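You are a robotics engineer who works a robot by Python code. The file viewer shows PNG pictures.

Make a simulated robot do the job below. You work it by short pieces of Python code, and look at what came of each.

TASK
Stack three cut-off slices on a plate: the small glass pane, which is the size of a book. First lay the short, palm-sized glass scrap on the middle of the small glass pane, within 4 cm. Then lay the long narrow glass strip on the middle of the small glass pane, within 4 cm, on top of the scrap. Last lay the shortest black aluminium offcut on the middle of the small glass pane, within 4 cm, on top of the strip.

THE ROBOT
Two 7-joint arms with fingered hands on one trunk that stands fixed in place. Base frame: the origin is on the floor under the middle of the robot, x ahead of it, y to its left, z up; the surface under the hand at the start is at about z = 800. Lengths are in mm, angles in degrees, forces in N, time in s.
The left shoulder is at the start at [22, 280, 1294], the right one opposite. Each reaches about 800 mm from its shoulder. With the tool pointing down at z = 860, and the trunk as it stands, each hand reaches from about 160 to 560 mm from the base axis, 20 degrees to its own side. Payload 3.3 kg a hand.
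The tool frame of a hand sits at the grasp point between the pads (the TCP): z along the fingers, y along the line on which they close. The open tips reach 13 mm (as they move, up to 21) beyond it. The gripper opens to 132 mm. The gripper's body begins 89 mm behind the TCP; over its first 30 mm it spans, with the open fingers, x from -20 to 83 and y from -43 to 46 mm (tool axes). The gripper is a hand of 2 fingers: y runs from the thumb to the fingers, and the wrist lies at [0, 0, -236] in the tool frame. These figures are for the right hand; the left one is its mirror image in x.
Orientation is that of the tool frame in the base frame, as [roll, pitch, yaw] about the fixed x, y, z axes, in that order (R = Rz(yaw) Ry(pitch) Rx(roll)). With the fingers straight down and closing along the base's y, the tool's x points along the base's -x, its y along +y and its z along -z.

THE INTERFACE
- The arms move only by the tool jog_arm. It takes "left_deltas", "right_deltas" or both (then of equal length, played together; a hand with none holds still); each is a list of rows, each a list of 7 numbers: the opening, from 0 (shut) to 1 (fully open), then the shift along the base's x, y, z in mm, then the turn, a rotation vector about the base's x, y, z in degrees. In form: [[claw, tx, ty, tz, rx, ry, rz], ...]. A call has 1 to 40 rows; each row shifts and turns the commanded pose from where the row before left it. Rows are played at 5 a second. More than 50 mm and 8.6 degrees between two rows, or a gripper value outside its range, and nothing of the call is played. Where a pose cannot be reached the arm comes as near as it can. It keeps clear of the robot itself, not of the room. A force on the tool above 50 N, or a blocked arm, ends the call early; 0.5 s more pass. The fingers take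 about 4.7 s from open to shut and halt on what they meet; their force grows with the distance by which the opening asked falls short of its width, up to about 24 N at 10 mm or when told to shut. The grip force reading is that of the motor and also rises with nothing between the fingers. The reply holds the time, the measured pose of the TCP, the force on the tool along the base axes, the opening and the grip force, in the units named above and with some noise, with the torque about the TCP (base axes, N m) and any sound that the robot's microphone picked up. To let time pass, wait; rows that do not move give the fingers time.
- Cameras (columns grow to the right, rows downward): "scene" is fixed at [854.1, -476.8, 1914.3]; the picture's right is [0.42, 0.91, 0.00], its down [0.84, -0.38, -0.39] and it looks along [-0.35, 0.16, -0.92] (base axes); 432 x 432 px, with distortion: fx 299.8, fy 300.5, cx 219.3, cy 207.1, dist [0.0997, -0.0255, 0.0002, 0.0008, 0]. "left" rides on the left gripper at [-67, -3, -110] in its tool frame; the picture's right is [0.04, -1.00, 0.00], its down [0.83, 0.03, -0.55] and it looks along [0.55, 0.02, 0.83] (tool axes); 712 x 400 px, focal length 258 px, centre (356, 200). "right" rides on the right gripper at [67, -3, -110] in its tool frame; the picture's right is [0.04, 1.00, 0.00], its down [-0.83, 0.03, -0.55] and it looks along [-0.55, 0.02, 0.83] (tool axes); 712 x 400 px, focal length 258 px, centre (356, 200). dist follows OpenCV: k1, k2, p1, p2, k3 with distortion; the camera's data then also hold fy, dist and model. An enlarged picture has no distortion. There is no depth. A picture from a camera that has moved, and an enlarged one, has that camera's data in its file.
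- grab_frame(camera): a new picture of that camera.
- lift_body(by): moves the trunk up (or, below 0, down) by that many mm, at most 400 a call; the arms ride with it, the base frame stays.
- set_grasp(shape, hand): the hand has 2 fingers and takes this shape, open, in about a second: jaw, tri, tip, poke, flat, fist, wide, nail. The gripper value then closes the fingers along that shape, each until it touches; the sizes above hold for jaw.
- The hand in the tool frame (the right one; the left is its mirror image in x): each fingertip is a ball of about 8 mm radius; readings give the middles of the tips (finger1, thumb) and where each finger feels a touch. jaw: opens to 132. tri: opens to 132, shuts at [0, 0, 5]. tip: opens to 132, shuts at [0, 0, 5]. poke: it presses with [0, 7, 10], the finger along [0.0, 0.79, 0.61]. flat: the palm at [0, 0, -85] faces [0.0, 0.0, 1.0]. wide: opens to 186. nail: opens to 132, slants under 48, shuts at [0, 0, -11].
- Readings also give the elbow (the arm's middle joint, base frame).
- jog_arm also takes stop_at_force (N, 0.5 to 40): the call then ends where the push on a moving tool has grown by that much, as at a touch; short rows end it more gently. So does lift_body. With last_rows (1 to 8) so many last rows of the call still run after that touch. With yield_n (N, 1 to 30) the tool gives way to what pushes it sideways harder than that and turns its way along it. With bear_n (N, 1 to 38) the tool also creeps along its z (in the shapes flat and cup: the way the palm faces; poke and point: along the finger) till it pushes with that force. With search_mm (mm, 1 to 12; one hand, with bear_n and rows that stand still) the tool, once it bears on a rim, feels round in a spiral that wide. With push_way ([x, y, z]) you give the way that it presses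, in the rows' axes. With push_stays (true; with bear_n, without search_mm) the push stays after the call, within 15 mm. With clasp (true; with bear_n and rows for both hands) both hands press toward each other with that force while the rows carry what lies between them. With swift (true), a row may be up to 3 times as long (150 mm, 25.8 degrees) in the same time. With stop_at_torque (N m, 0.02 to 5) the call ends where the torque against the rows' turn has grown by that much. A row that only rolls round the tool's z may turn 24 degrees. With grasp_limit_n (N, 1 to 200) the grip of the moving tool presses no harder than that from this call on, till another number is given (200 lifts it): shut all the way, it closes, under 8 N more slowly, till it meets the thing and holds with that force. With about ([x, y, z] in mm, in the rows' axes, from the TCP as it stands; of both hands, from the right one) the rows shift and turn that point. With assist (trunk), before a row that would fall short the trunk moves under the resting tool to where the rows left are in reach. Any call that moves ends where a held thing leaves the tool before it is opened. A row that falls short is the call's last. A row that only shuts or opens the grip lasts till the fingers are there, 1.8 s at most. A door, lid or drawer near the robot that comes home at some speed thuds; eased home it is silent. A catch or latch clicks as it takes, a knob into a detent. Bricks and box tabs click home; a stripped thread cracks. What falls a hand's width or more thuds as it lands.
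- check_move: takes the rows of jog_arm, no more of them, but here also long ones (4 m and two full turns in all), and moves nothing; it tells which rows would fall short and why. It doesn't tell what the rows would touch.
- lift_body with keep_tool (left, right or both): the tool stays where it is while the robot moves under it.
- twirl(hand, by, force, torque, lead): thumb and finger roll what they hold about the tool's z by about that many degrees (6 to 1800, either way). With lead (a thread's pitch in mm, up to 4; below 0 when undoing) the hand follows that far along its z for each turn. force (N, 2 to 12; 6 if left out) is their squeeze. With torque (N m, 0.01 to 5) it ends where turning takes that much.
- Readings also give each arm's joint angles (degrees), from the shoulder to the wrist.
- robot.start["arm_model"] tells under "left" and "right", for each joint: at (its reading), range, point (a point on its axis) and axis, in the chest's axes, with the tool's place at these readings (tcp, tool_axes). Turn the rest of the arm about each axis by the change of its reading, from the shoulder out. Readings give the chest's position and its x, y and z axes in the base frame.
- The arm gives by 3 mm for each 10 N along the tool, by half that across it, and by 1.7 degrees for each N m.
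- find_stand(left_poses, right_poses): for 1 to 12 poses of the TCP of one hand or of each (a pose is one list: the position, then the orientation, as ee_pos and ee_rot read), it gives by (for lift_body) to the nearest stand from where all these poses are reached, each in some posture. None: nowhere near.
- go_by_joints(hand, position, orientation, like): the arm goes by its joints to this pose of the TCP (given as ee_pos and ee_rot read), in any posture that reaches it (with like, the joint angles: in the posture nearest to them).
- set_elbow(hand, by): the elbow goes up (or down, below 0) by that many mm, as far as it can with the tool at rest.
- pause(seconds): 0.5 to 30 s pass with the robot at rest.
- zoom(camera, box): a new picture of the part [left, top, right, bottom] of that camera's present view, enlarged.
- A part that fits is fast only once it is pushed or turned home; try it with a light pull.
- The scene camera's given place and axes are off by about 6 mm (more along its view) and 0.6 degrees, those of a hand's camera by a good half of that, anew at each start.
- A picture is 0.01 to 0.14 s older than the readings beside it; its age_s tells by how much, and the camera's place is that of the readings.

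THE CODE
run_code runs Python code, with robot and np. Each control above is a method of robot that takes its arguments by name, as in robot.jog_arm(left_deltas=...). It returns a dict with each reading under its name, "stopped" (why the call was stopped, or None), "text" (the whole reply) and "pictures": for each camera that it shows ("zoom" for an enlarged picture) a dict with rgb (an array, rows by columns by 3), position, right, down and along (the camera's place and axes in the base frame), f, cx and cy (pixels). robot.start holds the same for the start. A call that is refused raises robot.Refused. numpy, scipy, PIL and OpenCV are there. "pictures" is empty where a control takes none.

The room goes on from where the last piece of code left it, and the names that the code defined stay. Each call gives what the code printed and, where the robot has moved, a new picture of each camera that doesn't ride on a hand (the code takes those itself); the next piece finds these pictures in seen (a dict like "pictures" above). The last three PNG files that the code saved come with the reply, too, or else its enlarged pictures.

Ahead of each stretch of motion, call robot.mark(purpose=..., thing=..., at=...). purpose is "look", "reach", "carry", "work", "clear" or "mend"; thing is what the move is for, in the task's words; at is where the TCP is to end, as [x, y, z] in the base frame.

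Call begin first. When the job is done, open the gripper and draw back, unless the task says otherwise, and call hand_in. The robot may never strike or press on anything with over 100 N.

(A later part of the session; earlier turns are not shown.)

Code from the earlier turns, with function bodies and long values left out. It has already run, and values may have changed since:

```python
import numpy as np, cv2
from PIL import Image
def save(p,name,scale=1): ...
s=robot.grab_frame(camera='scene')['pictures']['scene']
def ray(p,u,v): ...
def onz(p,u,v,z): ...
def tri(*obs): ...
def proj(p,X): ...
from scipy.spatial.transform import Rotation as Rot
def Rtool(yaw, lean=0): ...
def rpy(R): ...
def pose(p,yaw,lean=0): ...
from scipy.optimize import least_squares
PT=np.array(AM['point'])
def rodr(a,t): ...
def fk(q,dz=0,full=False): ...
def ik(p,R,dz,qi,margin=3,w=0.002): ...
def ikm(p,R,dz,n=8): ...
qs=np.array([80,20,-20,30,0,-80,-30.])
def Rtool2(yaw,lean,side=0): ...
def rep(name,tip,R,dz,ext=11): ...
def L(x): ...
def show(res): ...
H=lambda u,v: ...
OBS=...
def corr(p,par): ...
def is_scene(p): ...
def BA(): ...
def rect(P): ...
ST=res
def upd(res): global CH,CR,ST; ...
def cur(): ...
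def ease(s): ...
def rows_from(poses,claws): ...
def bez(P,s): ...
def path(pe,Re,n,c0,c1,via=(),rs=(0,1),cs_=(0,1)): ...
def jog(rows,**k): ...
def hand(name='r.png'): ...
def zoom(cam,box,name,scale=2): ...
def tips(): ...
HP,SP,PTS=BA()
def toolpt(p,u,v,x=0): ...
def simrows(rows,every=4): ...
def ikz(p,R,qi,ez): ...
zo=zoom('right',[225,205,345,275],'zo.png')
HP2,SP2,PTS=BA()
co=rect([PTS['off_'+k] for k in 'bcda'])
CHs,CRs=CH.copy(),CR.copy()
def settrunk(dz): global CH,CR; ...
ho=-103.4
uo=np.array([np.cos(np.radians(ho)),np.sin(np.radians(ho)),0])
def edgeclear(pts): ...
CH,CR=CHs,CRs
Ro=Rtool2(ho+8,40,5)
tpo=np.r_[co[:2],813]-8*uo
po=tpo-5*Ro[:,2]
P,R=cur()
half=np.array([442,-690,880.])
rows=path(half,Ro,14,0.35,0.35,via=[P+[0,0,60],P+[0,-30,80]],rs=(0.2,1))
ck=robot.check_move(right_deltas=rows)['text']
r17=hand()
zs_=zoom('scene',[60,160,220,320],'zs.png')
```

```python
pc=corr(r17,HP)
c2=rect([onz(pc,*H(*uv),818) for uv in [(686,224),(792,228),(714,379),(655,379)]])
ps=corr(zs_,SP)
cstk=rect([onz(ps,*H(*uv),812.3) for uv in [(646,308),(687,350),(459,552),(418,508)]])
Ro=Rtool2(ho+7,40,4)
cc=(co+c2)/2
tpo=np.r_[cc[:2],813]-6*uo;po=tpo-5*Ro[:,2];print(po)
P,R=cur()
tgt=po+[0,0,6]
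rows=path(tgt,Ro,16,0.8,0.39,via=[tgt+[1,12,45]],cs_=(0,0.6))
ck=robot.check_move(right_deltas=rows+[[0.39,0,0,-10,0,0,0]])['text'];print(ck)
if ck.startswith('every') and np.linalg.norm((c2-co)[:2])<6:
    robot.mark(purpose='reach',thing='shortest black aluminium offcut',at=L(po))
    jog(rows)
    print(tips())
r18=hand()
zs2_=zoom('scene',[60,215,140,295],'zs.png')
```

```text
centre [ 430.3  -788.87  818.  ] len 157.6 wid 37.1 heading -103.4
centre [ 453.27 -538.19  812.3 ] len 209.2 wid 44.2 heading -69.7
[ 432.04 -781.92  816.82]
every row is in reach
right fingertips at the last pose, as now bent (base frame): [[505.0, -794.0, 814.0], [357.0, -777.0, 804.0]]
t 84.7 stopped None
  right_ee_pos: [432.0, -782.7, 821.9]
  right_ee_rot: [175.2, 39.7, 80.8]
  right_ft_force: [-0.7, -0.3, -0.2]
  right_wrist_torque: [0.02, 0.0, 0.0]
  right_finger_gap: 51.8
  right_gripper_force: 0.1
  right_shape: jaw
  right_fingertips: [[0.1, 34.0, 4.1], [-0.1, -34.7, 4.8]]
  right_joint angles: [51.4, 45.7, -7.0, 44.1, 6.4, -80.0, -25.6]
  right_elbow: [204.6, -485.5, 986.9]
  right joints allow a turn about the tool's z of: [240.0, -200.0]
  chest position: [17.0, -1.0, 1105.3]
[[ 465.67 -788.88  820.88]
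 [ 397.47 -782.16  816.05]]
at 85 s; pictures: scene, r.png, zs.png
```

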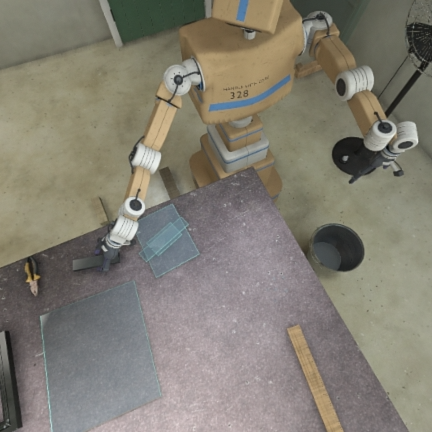

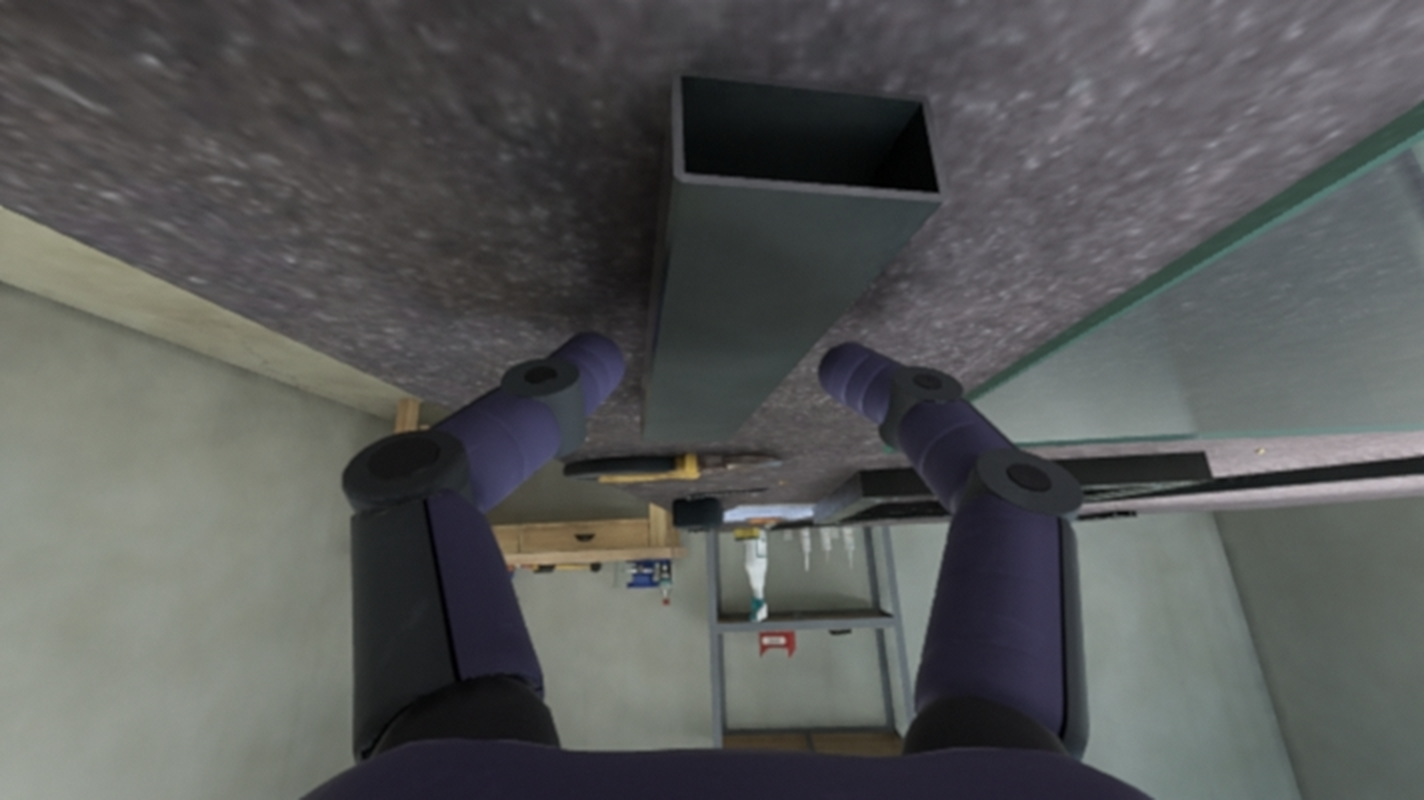

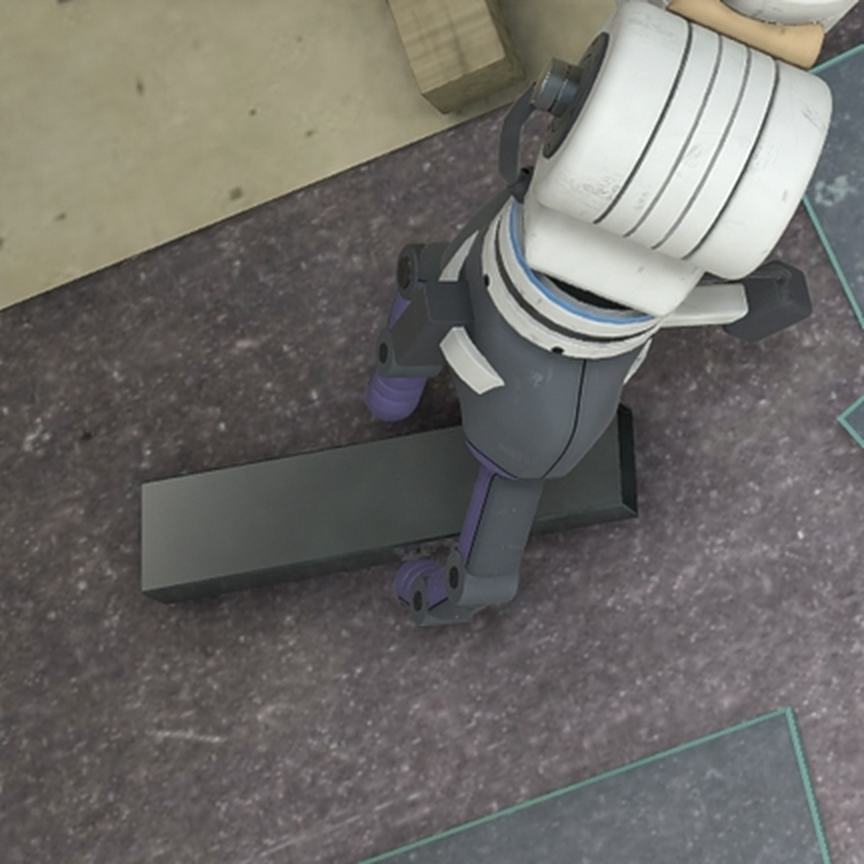

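```python
jog([[0.39,0,0,dz,0,0,0] for dz in (-2,-1.5,-1,-1,-0.7)],stop_at_force=2)
jog([[0,0,0,0,0,0,0]],grasp_limit_n=12)
print(tips())
Pg,Rg=cur()
r19=hand('g.png')
if 30<ST['right_finger_gap']<42 and ST['right_gripper_force']>6:
    robot.mark(purpose='carry',thing='shortest black aluminium offcut',at=[450.0,-530.0,829.0])
    jog([[0,0,dy,dz,0,0,0] for dy,dz in ((0,3),(0,6),(1,9),(3,9),(4,6))])
r20=hand()
zs2_=zoom('scene',[60,215,140,295],'zs.png')
```

```text
t 85.9 stopped None
  right_ee_pos: [432.0, -782.9, 816.1]
  right_ee_rot: [175.2, 39.7, 80.8]
  right_ft_force: [-1.0, 0.6, 1.5]
  right_wrist_torque: [0.0, 0.07, 0.02]
  right_finger_gap: 51.8
  right_gripper_force: 0.0
  right_shape: jaw
  right_fingertips: [[0.1, 34.0, 4.1], [-0.1, -34.7, 4.8]]
  right_touch: [-, [5.1, -37.7, 14.5]]
  right_joint angles: [51.2, 45.5, -7.1, 43.5, 6.5, -79.3, -25.3]
  right_elbow: [201.2, -485.4, 986.3]
  right joints allow a turn about the tool's z of: [240.0, -200.0]
  chest position: [16.9, -0.9, 1105.3]
t 87.2 stopped None
  right_ee_pos: [432.2, -782.2, 816.3]
  right_ee_rot: [175.2, 39.6, 80.9]
  right_ft_force: [0.8, -1.0, -0.5]
  right_mean force: [-0.15, 0.02, 1.02]
  right_wrist_torque: [0.0, 0.02, -0.01]
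  right_finger_gap: 35.3
  right_gripper_force: 5.2
  right_shape: jaw
  right_fingertips: [[-0.2, 26.4, 5.1], [0.4, -26.1, 5.1]]
  right_touch: [[-0.1, 20.1, 3.9], [0.2, -19.3, 4.9]]
  right_joint angles: [50.9, 45.4, -7.0, 43.8, 6.5, -79.5, -25.3]
  right_elbow: [202.2, -484.2, 983.4]
  right joints allow a turn about the tool's z of: [240.0, -200.0]
  chest position: [16.9, -0.9, 1105.3]
[[ 458.28 -788.39  814.21]
 [ 406.26 -782.42  810.45]]
at 87 s; pictures: scene, g.png, r.png, zs.png
```

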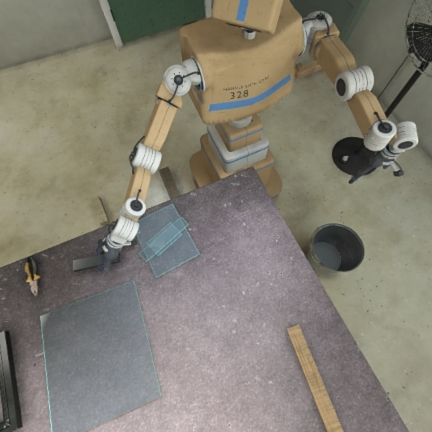

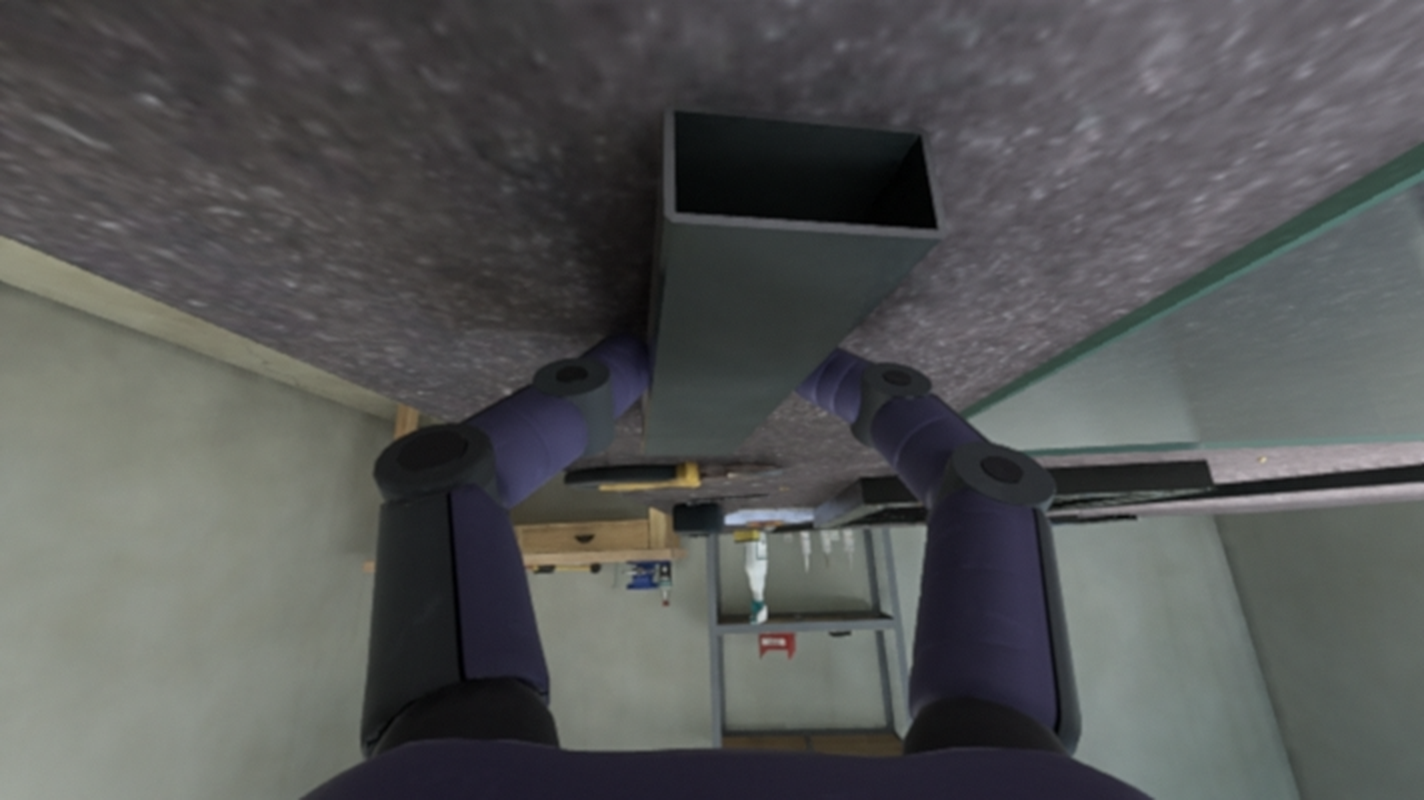

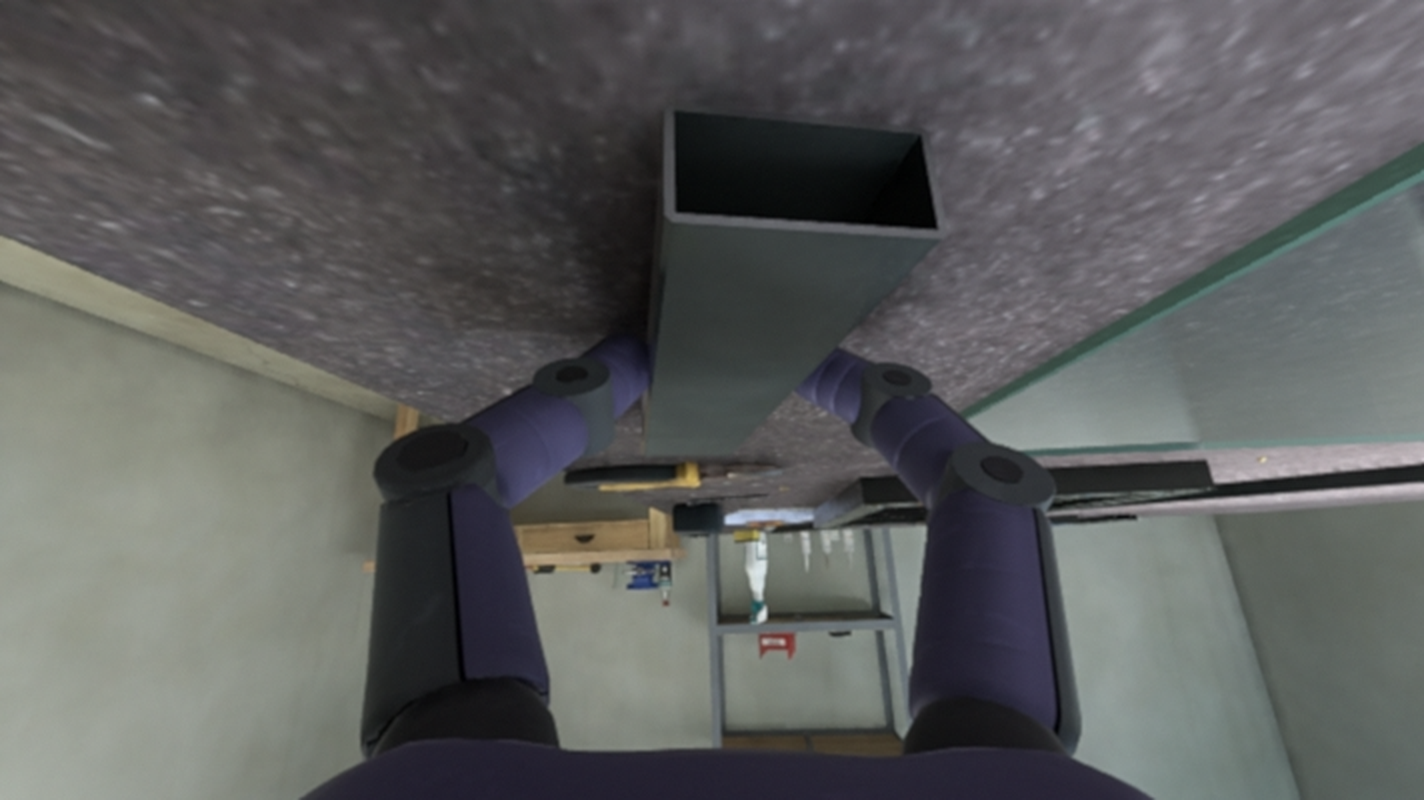

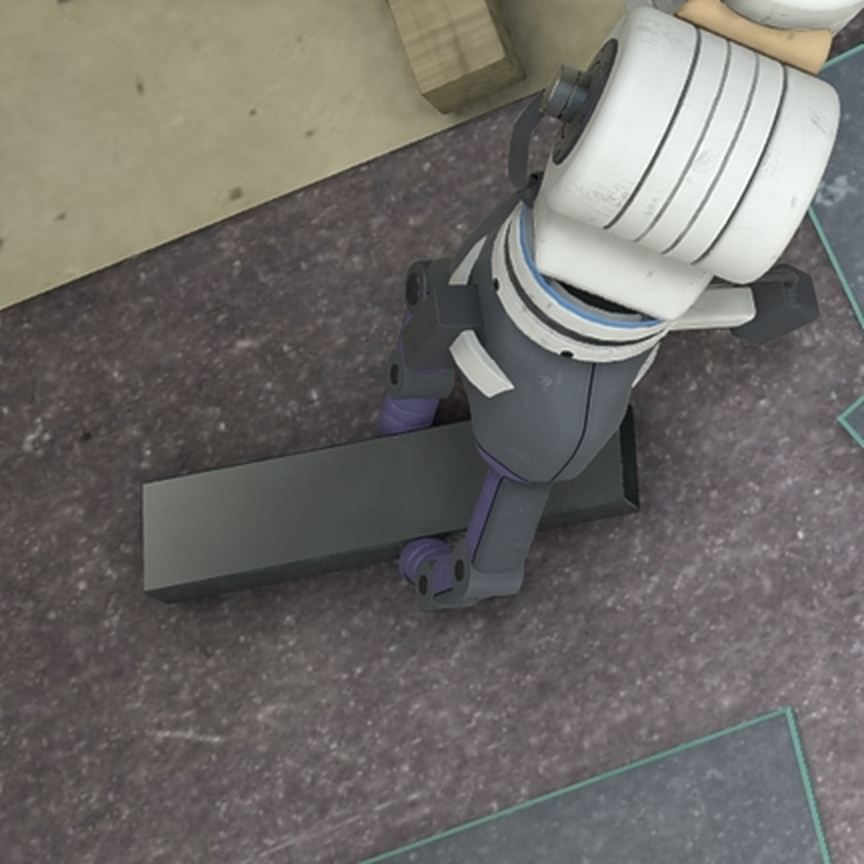

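```python
ps=corr(zs2_,SP)
robot.mark(purpose='carry',thing='shortest black aluminium offcut',at=[450.0,-530.0,829.0])
jog([[0,0,dy,dz,0,0,0] for dy,dz in ((0,1),(0,3),(0,6),(1,9),(3,9),(4,6))])
r20=hand()
zs3_=zoom('scene',[60,215,140,295],'zs.png')
```

```text
t 88.9 stopped None
  right_ee_pos: [430.1, -775.9, 851.2]
  right_ee_rot: [175.2, 39.7, 80.8]
  right_ft_force: [-0.2, -0.3, -1.4]
  right_wrist_torque: [0.02, 0.01, 0.0]
  right_finger_gap: 35.7
  right_gripper_force: 12.5
  right_shape: jaw
  right_fingertips: [[0.0, 24.7, 5.7], [0.1, -25.2, 3.7]]
  right_touch: [[-0.1, 18.8, 3.6], [-0.4, -19.0, 5.9]]
  right_joint angles: [50.5, 47.0, -6.0, 51.3, 6.3, -86.5, -26.6]
  right_elbow: [197.4, -490.1, 988.4]
  right joints allow a turn about the tool's z of: [260.0, -210.0]
  chest position: [17.0, -1.1, 1105.3]
at 89 s; pictures: scene, r.png, zs.png
```

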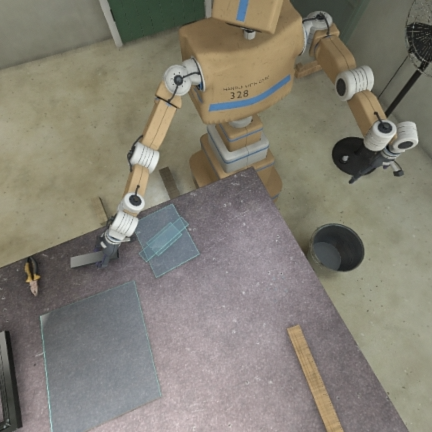

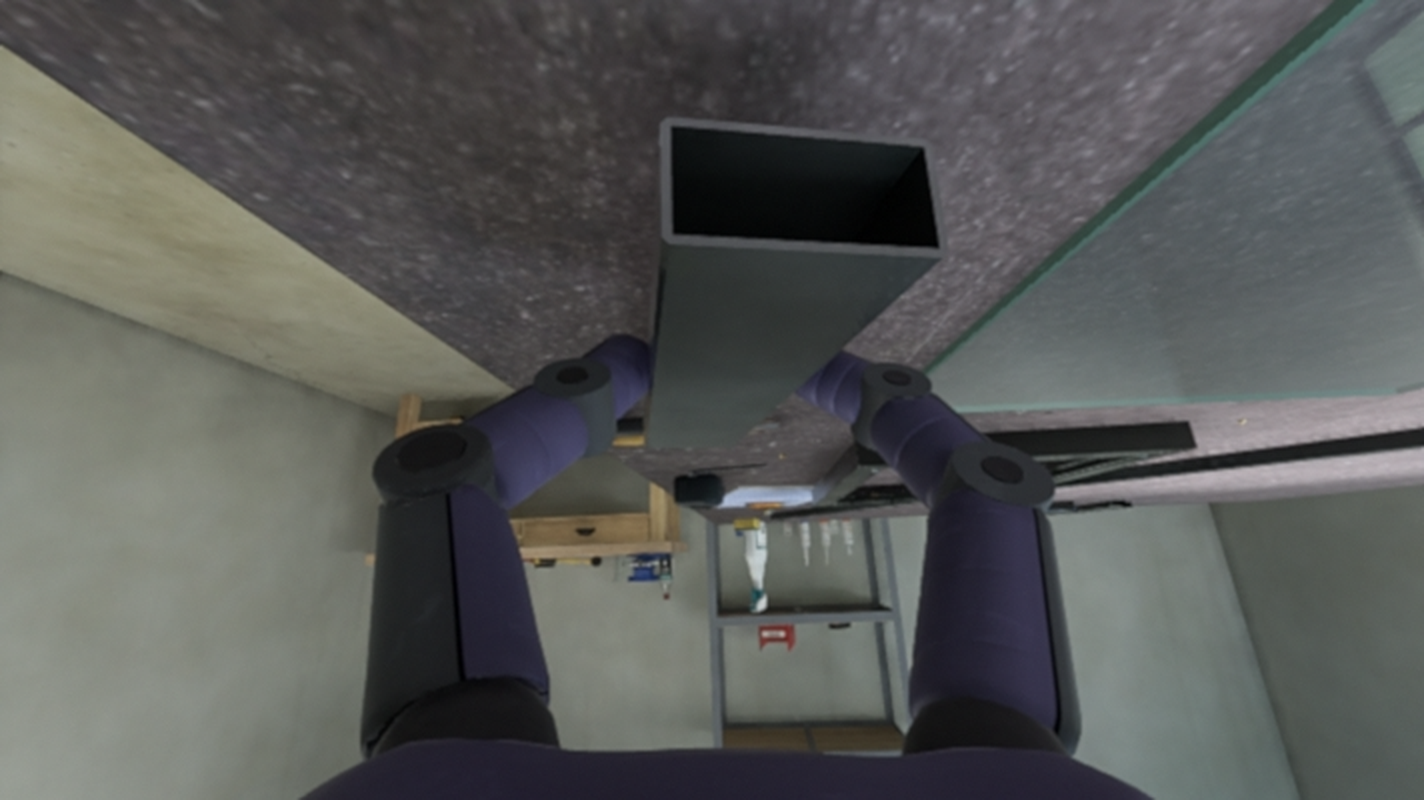

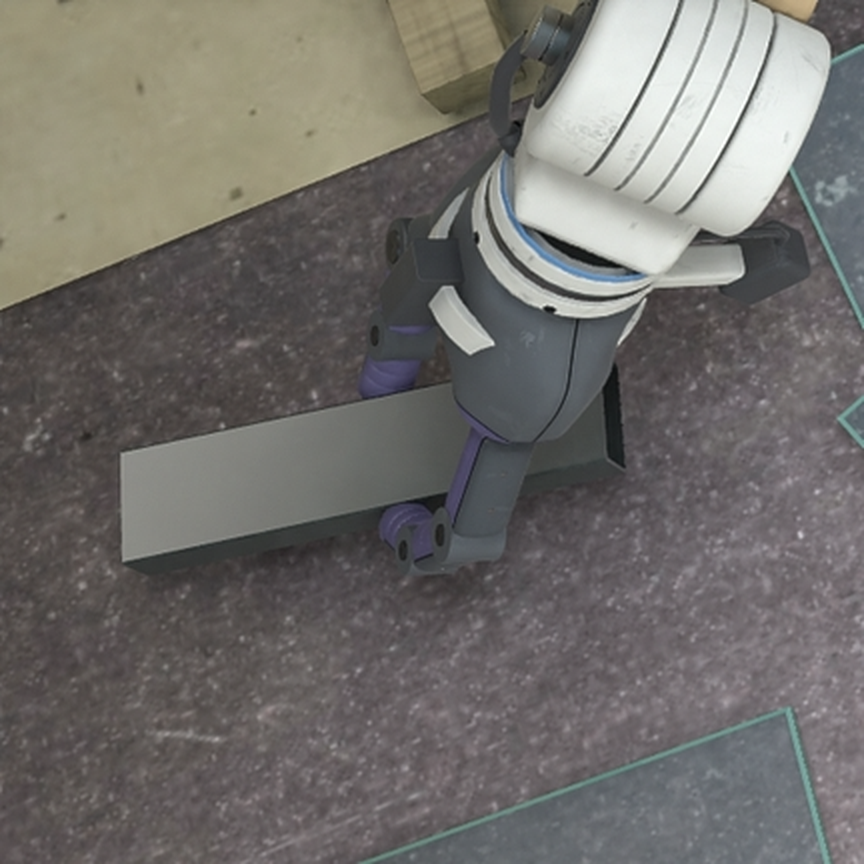

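```python
def fitoff(obs,c0,h0):
    def f(x):
        Rb=Rot.from_euler('xyz',x[3:],degrees=True).as_matrix();out=[]
        for p,Xl,uv in obs:
            X=x[:3]+Rb@np.array(Xl,float);dep=(X-p['position'])@p['along']
            out+=list((proj(p,X)-H(*uv))*dep/p['f'])
        return np.array(out)
    s=least_squares(f,np.r_[c0,0,0,h0]);print('fit',s.x,'rms',np.sqrt(np.mean(s.fun**2)));return s.x
def hobs(p,uvs):
    X=[(-80,-19,-9),(-80,19,-9),(-80,19,9),(-80,-19,9),(80,-19,9),(80,19,9)]
    return [(corr(p,HP),a,b) for a,b in zip(X,uvs)]
def sobs(p,uvs):
    X=[(80,-19,9),(80,19,9),(-80,19,9),(-80,19,-9)]
    return [(corr(p,SP),a,b) for a,b in zip(X,uvs)]
x0=fitoff(hobs(r19,[(665,103),(927,129),(943,239),(665,222),(645,455),(735,456)])+sobs(zs2_,[(143,484),(144,590),(625,500),(640,512)]),co,ho)
x1=fitoff(hobs(r20,[(662,116),(929,142),(945,259),(662,244),(648,446),(738,446)])+sobs(zs3_,[(120,452),(123,561),(607,458),(626,471)]),co,ho)
P,R=cur()
Rb=Rot.from_euler('xyz',[x1[3]-x0[3],x1[4]-x0[4],x1[5]],degrees=True).as_matrix()
D=Rot.from_euler('z',-69.7,degrees=True).as_matrix()@Rb.T
Rpl=D@R;ppl=np.array([cstk[0]+0.3,cstk[1]+0.5,x0[2]+12])+D@(P-x1[:3]);print(ppl,rpy(Rpl))
tgt=ppl+[0,0,11]
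rows=path(tgt,Rpl,16,0,0,via=[P+[5,60,14],tgt+[0,-25,22]])
simrows(rows,4)
ck=robot.check_move(right_deltas=rows+[[0,0,0,-15,0,0,0]])['text'];print(ck)
```

```text
fit [ 429.64 -792.16  807.74    0.59   -0.48 -102.54] rms 0.8034234765819716
fit [ 429.77 -784.48  844.09    0.56    2.57 -101.92] rms 0.4439161198731985
[ 449.14 -529.91  826.38] [175.34  42.74 113.11]
3 [ 433. -744.  856.] [ 43.  46.  -2.  64.   6. -91. -28.] elbow [ 185. -488.  967.] 0.0
7 [ 441. -640.  858.] [  31.   42.   -2.   92.    7. -103.  -28.] elbow [ 156. -475.  926.] 0.0
11 [ 448. -549.  846.] [  25.   40.   -9.  107.    7. -107.  -25.] elbow [ 143. -462.  905.] 0.0
15 [ 449. -530.  837.] [  22.   39.   -9.  110.    7. -105.  -27.] elbow [ 133. -459.  897.] 0.0
every row is in reach
right fingertips at the last pose, as now bent (base frame): [[474.0, -520.0, 820.0], [429.0, -542.0, 817.0]]
at 89 s; pictures: scene
```

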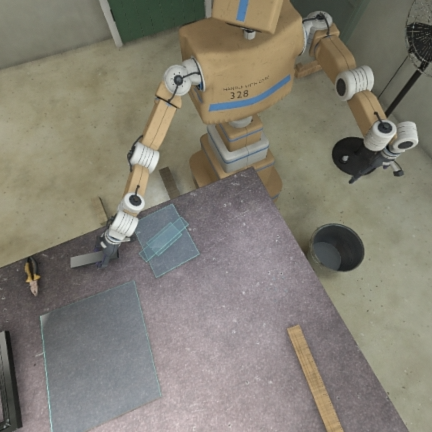

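```python
robot.mark(purpose='carry',thing='shortest black aluminium offcut',at=L(ppl))
jog(rows)
r21=hand()
zs4_=zoom('scene',[125,200,205,280],'zs.png')
```

```text
t 93.0 stopped None
  right_ee_pos: [451.2, -526.1, 836.2]
  right_ee_rot: [174.9, 43.2, 112.5]
  right_ft_force: [0.3, -0.1, -0.7]
  right_wrist_torque: [-0.01, 0.01, 0.02]
  right_finger_gap: 35.7
  right_gripper_force: 11.8
  right_shape: jaw
  right_fingertips: [[0.0, 24.7, 5.7], [0.1, -25.2, 3.7]]
  right_touch: [[0.1, 19.9, 3.8], [0.0, -19.1, 4.4]]
  right_joint angles: [22.2, 39.3, -9.9, 111.7, 5.8, -106.2, -24.5]
  right_elbow: [132.6, -461.6, 899.1]
  right joints allow a turn about the tool's z of: [220.0, -180.0]
  chest position: [16.6, -0.3, 1105.3]
at 93 s; pictures: scene, r.png, zs.png
```

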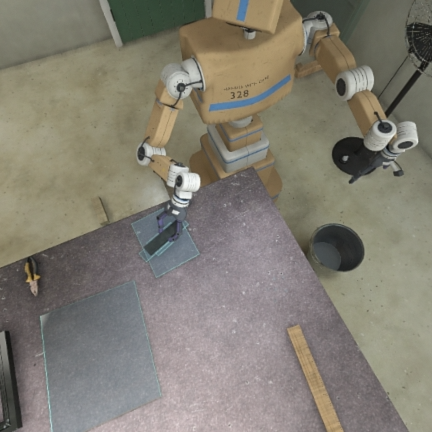

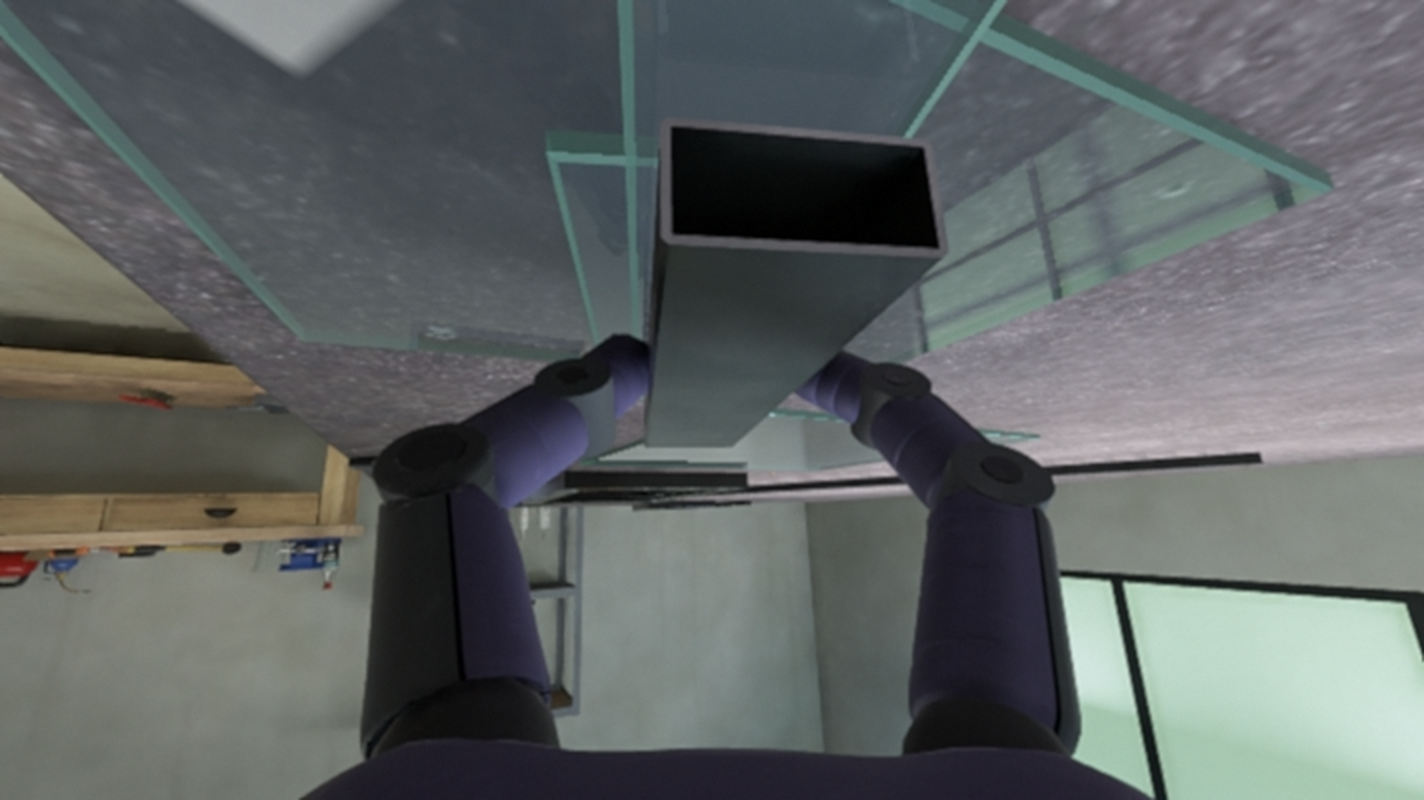

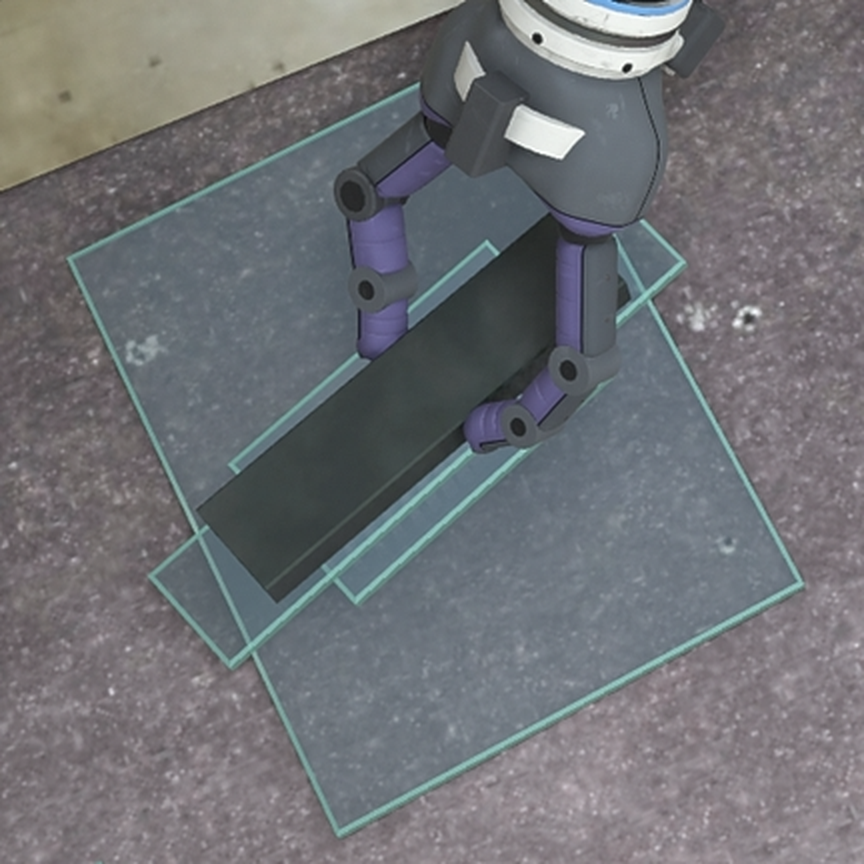

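```python
x2=fitoff(hobs(r21,[(662,116),(931,142),(947,259),(661,244),(647,446),(737,446)])+[(corr(zs4_,SP),a,b) for a,b in [((80,-19,9),(196,510)),((80,19,9),(266,591)),((80,19,-9),(279,604))]],cstk,-70)
pc=corr(r21,HP);e1=onz(pc,*H(617,0),812.3);e2=onz(pc,*H(1007,0),812.3)
n=np.array([np.sin(np.radians(69.7)),np.cos(np.radians(69.7)),0])
print('strip edges',(e1-cstk)@n,(e2-cstk)@n,'offcut',(x2[:3]-cstk)@n)
d=cstk[:2]-x2[:2];print(d)
if np.linalg.norm(d)<7:
    jog([L([0,d[0]/3,d[1]/3,-2,0,0,0.15])]*3+[[0,0,0,-1,0,0,0]]*9,stop_at_force=2.5)
r22=hand()
zs4_=zoom('scene',[125,200,205,280],'zs.png')
```

```text
fit [ 455.03 -535.64  830.7     0.95   -0.84  -70.18] rms 0.5483258368847881
strip edges -21.37656970536581 25.481969040503383 offcut 2.5397000431857815
[-1.76 -2.55]
t 94.8 stopped stopped in row 6 (right hand): the force on the tool changed by as much as was asked; the commanded pose now lies on the row's line, as far along as the tool got
  right_ee_pos: [448.8, -532.2, 830.5]
  right_ee_rot: [175.0, 43.1, 113.1]
  right_ft_force: [-0.4, 0.5, 0.6]
  right_wrist_torque: [-0.02, 0.0, 0.03]
  right_finger_gap: 35.8
  right_gripper_force: 11.1
  right_shape: jaw
  right_fingertips: [[0.0, 24.7, 5.7], [0.1, -25.2, 3.7]]
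  right_touch: [[0.1, 19.6, 3.6], [-0.4, -18.5, 4.7]]
  right_joint angles: [20.5, 39.2, -8.6, 111.5, 6.1, -104.5, -25.5]
  right_elbow: [123.5, -459.4, 893.6]
  right joints allow a turn about the tool's z of: [230.0, -180.0]
  chest position: [16.6, -1.6, 1105.0]
  stopped in row 6 (right hand): the force on the tool changed by as much as was asked; the commanded pose now lies on the row's line, as far along as the tool got
at 95 s; pictures: scene, r.png, zs.png
```

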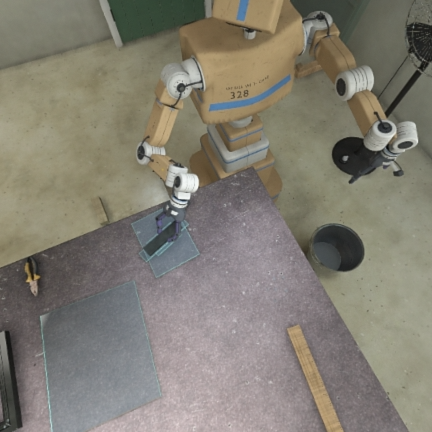

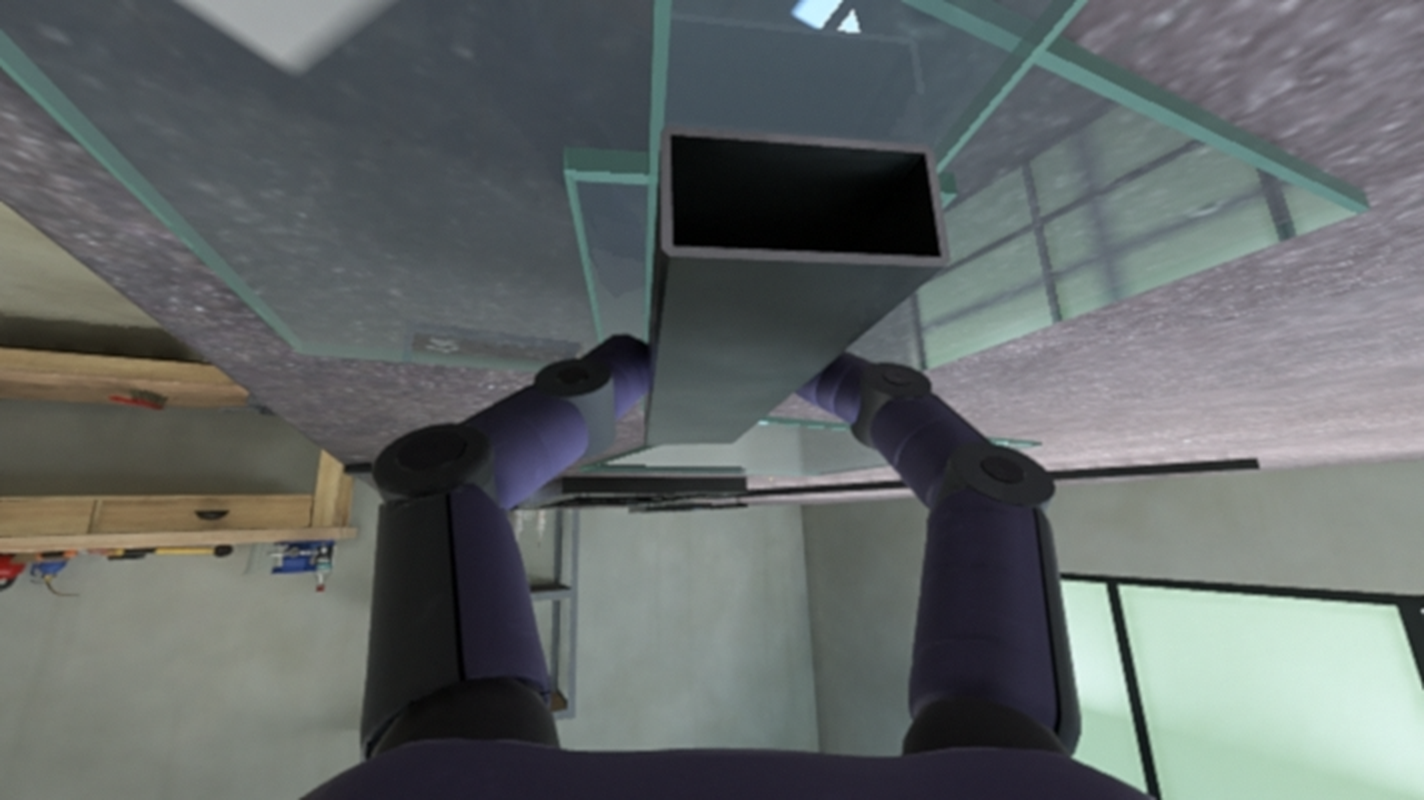

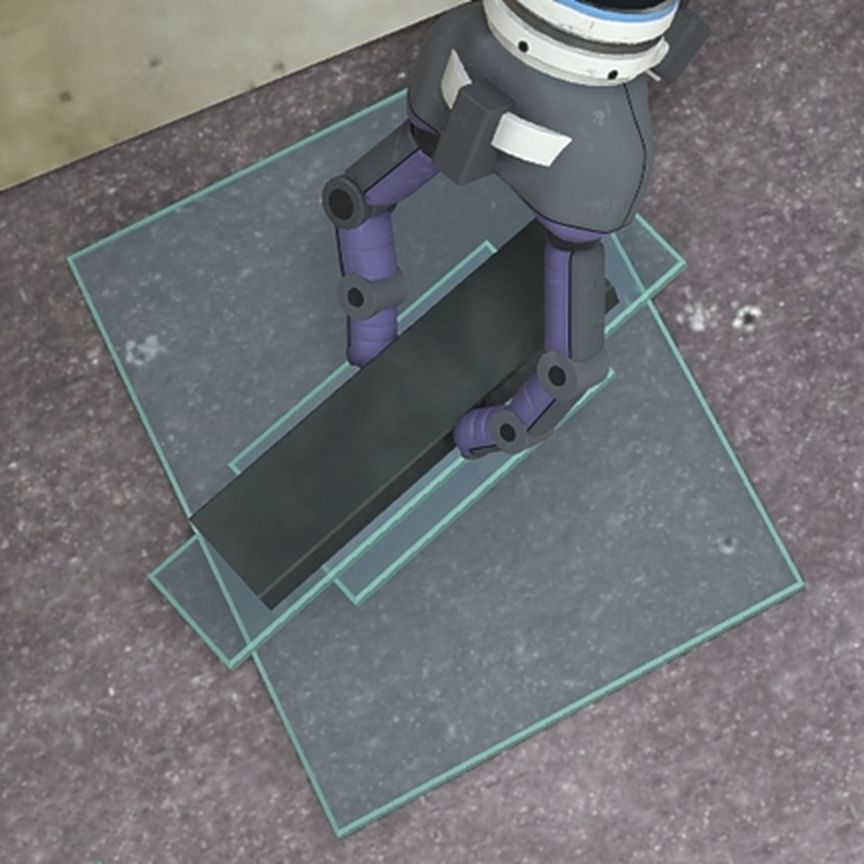

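```python
robot.mark(purpose='clear',thing='shortest black aluminium offcut',at=[448.8,-532.2,1000.0])
jog([[0.45,0,0,0,0,0,0]])
if ST['right_finger_gap']>50:
    res=upd(robot.lift_body(by=170));show(res)
r23=hand()
zs5_=zoom('scene',[125,200,205,280],'zs.png')
s2=robot.grab_frame(camera='scene')['pictures']['scene']
Image.fromarray(np.hstack([s['rgb'],s2['rgb']])).resize((1728,864),Image.LANCZOS).save('cmp.png')
```

```text
t 95.9 stopped None
  right_ee_pos: [447.6, -531.8, 828.9]
  right_ee_rot: [174.9, 43.1, 113.0]
  right_ft_force: [-0.6, 0.2, -0.2]
  right_mean force: [-0.23, 0.15, 0.11]
  right_wrist_torque: [0.01, -0.03, -0.02]
  right_finger_gap: 59.2
  right_gripper_force: 0.1
  right_shape: jaw
  right_fingertips: [[-0.1, 37.1, 4.9], [-0.3, -38.2, 3.7]]
  right_joint angles: [20.5, 39.2, -8.8, 111.7, 6.1, -104.6, -25.3]
  right_elbow: [123.5, -459.4, 893.6]
  right joints allow a turn about the tool's z of: [230.0, -180.0]
  chest position: [16.7, -1.7, 1105.0]
t 98.6 stopped None
  right_ee_pos: [448.7, -531.0, 999.2]
  right_ee_rot: [175.0, 43.1, 113.1]
  right_ft_force: [0.3, -0.5, 0.7]
  right_wrist_torque: [0.02, -0.01, 0.02]
  right_finger_gap: 59.3
  right_gripper_force: 0.0
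  right_shape: jaw
  right_fingertips: [[-0.1, 37.1, 4.9], [-0.3, -38.2, 3.7]]
  right_joint angles: [19.2, 36.0, -5.2, 109.1, -4.1, -103.6, -20.3]
  right_elbow: [126.3, -451.0, 1062.3]
  chest position: [8.2, -0.4, 1275.8]
at 99 s; pictures: scene, r.png, zs.png, cmp.png
```

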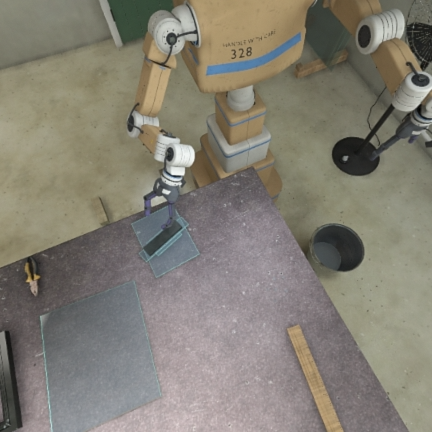

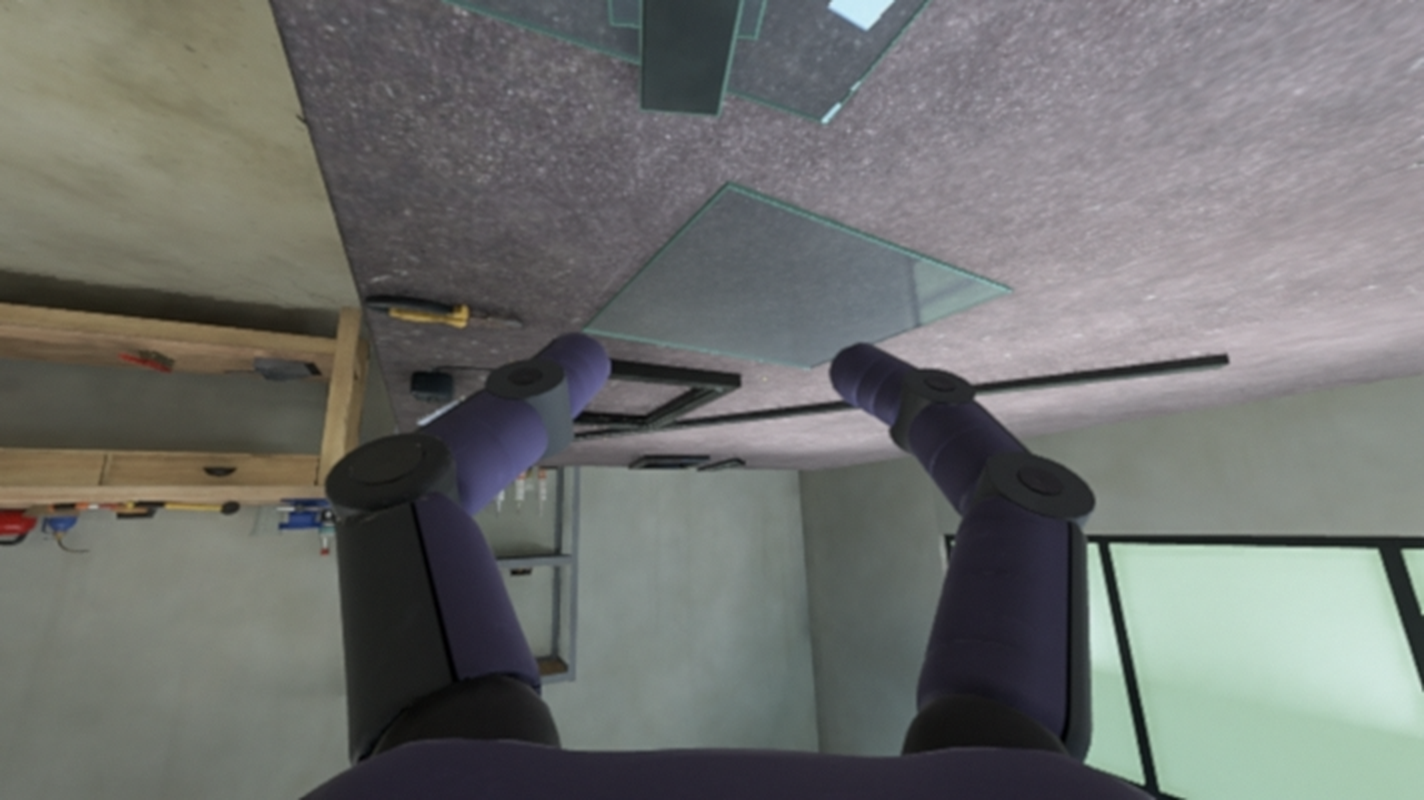

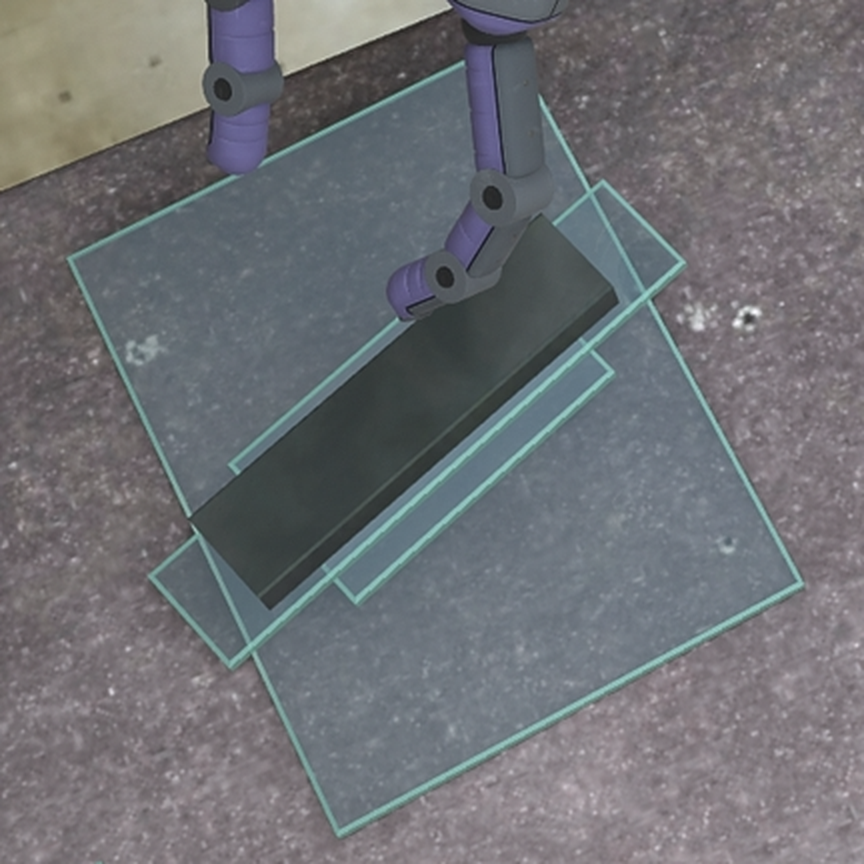

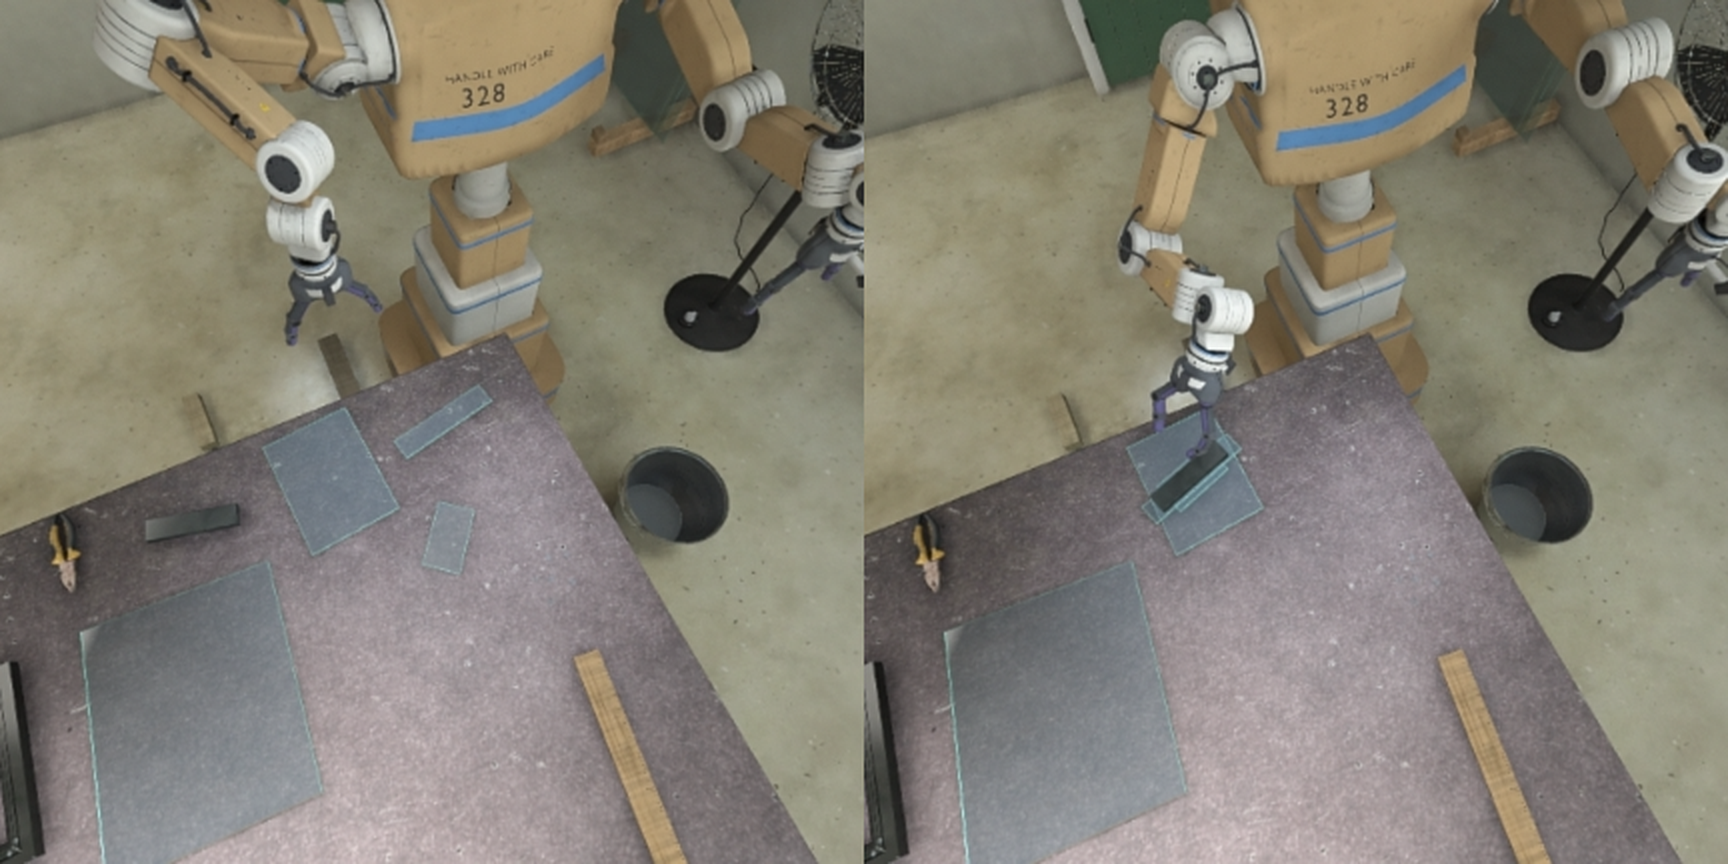

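```python
ps=corr(zs5_,SP)
def midp(a,b,z): return (onz(ps,*H(*a),z)+onz(ps,*H(*b),z))/2
m=midp((68,259),(804,585),804.3)
for n_,a,b,z in [('scrap',(229,465),(614,373),808.3),('strip',(148,576),(686,263),812.3),('offcut',(189,520),(608,290),830.3)]:
    print(n_,np.linalg.norm((midp(a,b,z)-m)[:2]).round(1),'mm from the middle')
```

```text
scrap 1.8 mm from the middle
strip 1.8 mm from the middle
offcut 5.2 mm from the middle
at 99 s; pictures: none, as the robot has not moved
```

Request:
hand_in()

```text
Handed in.
```

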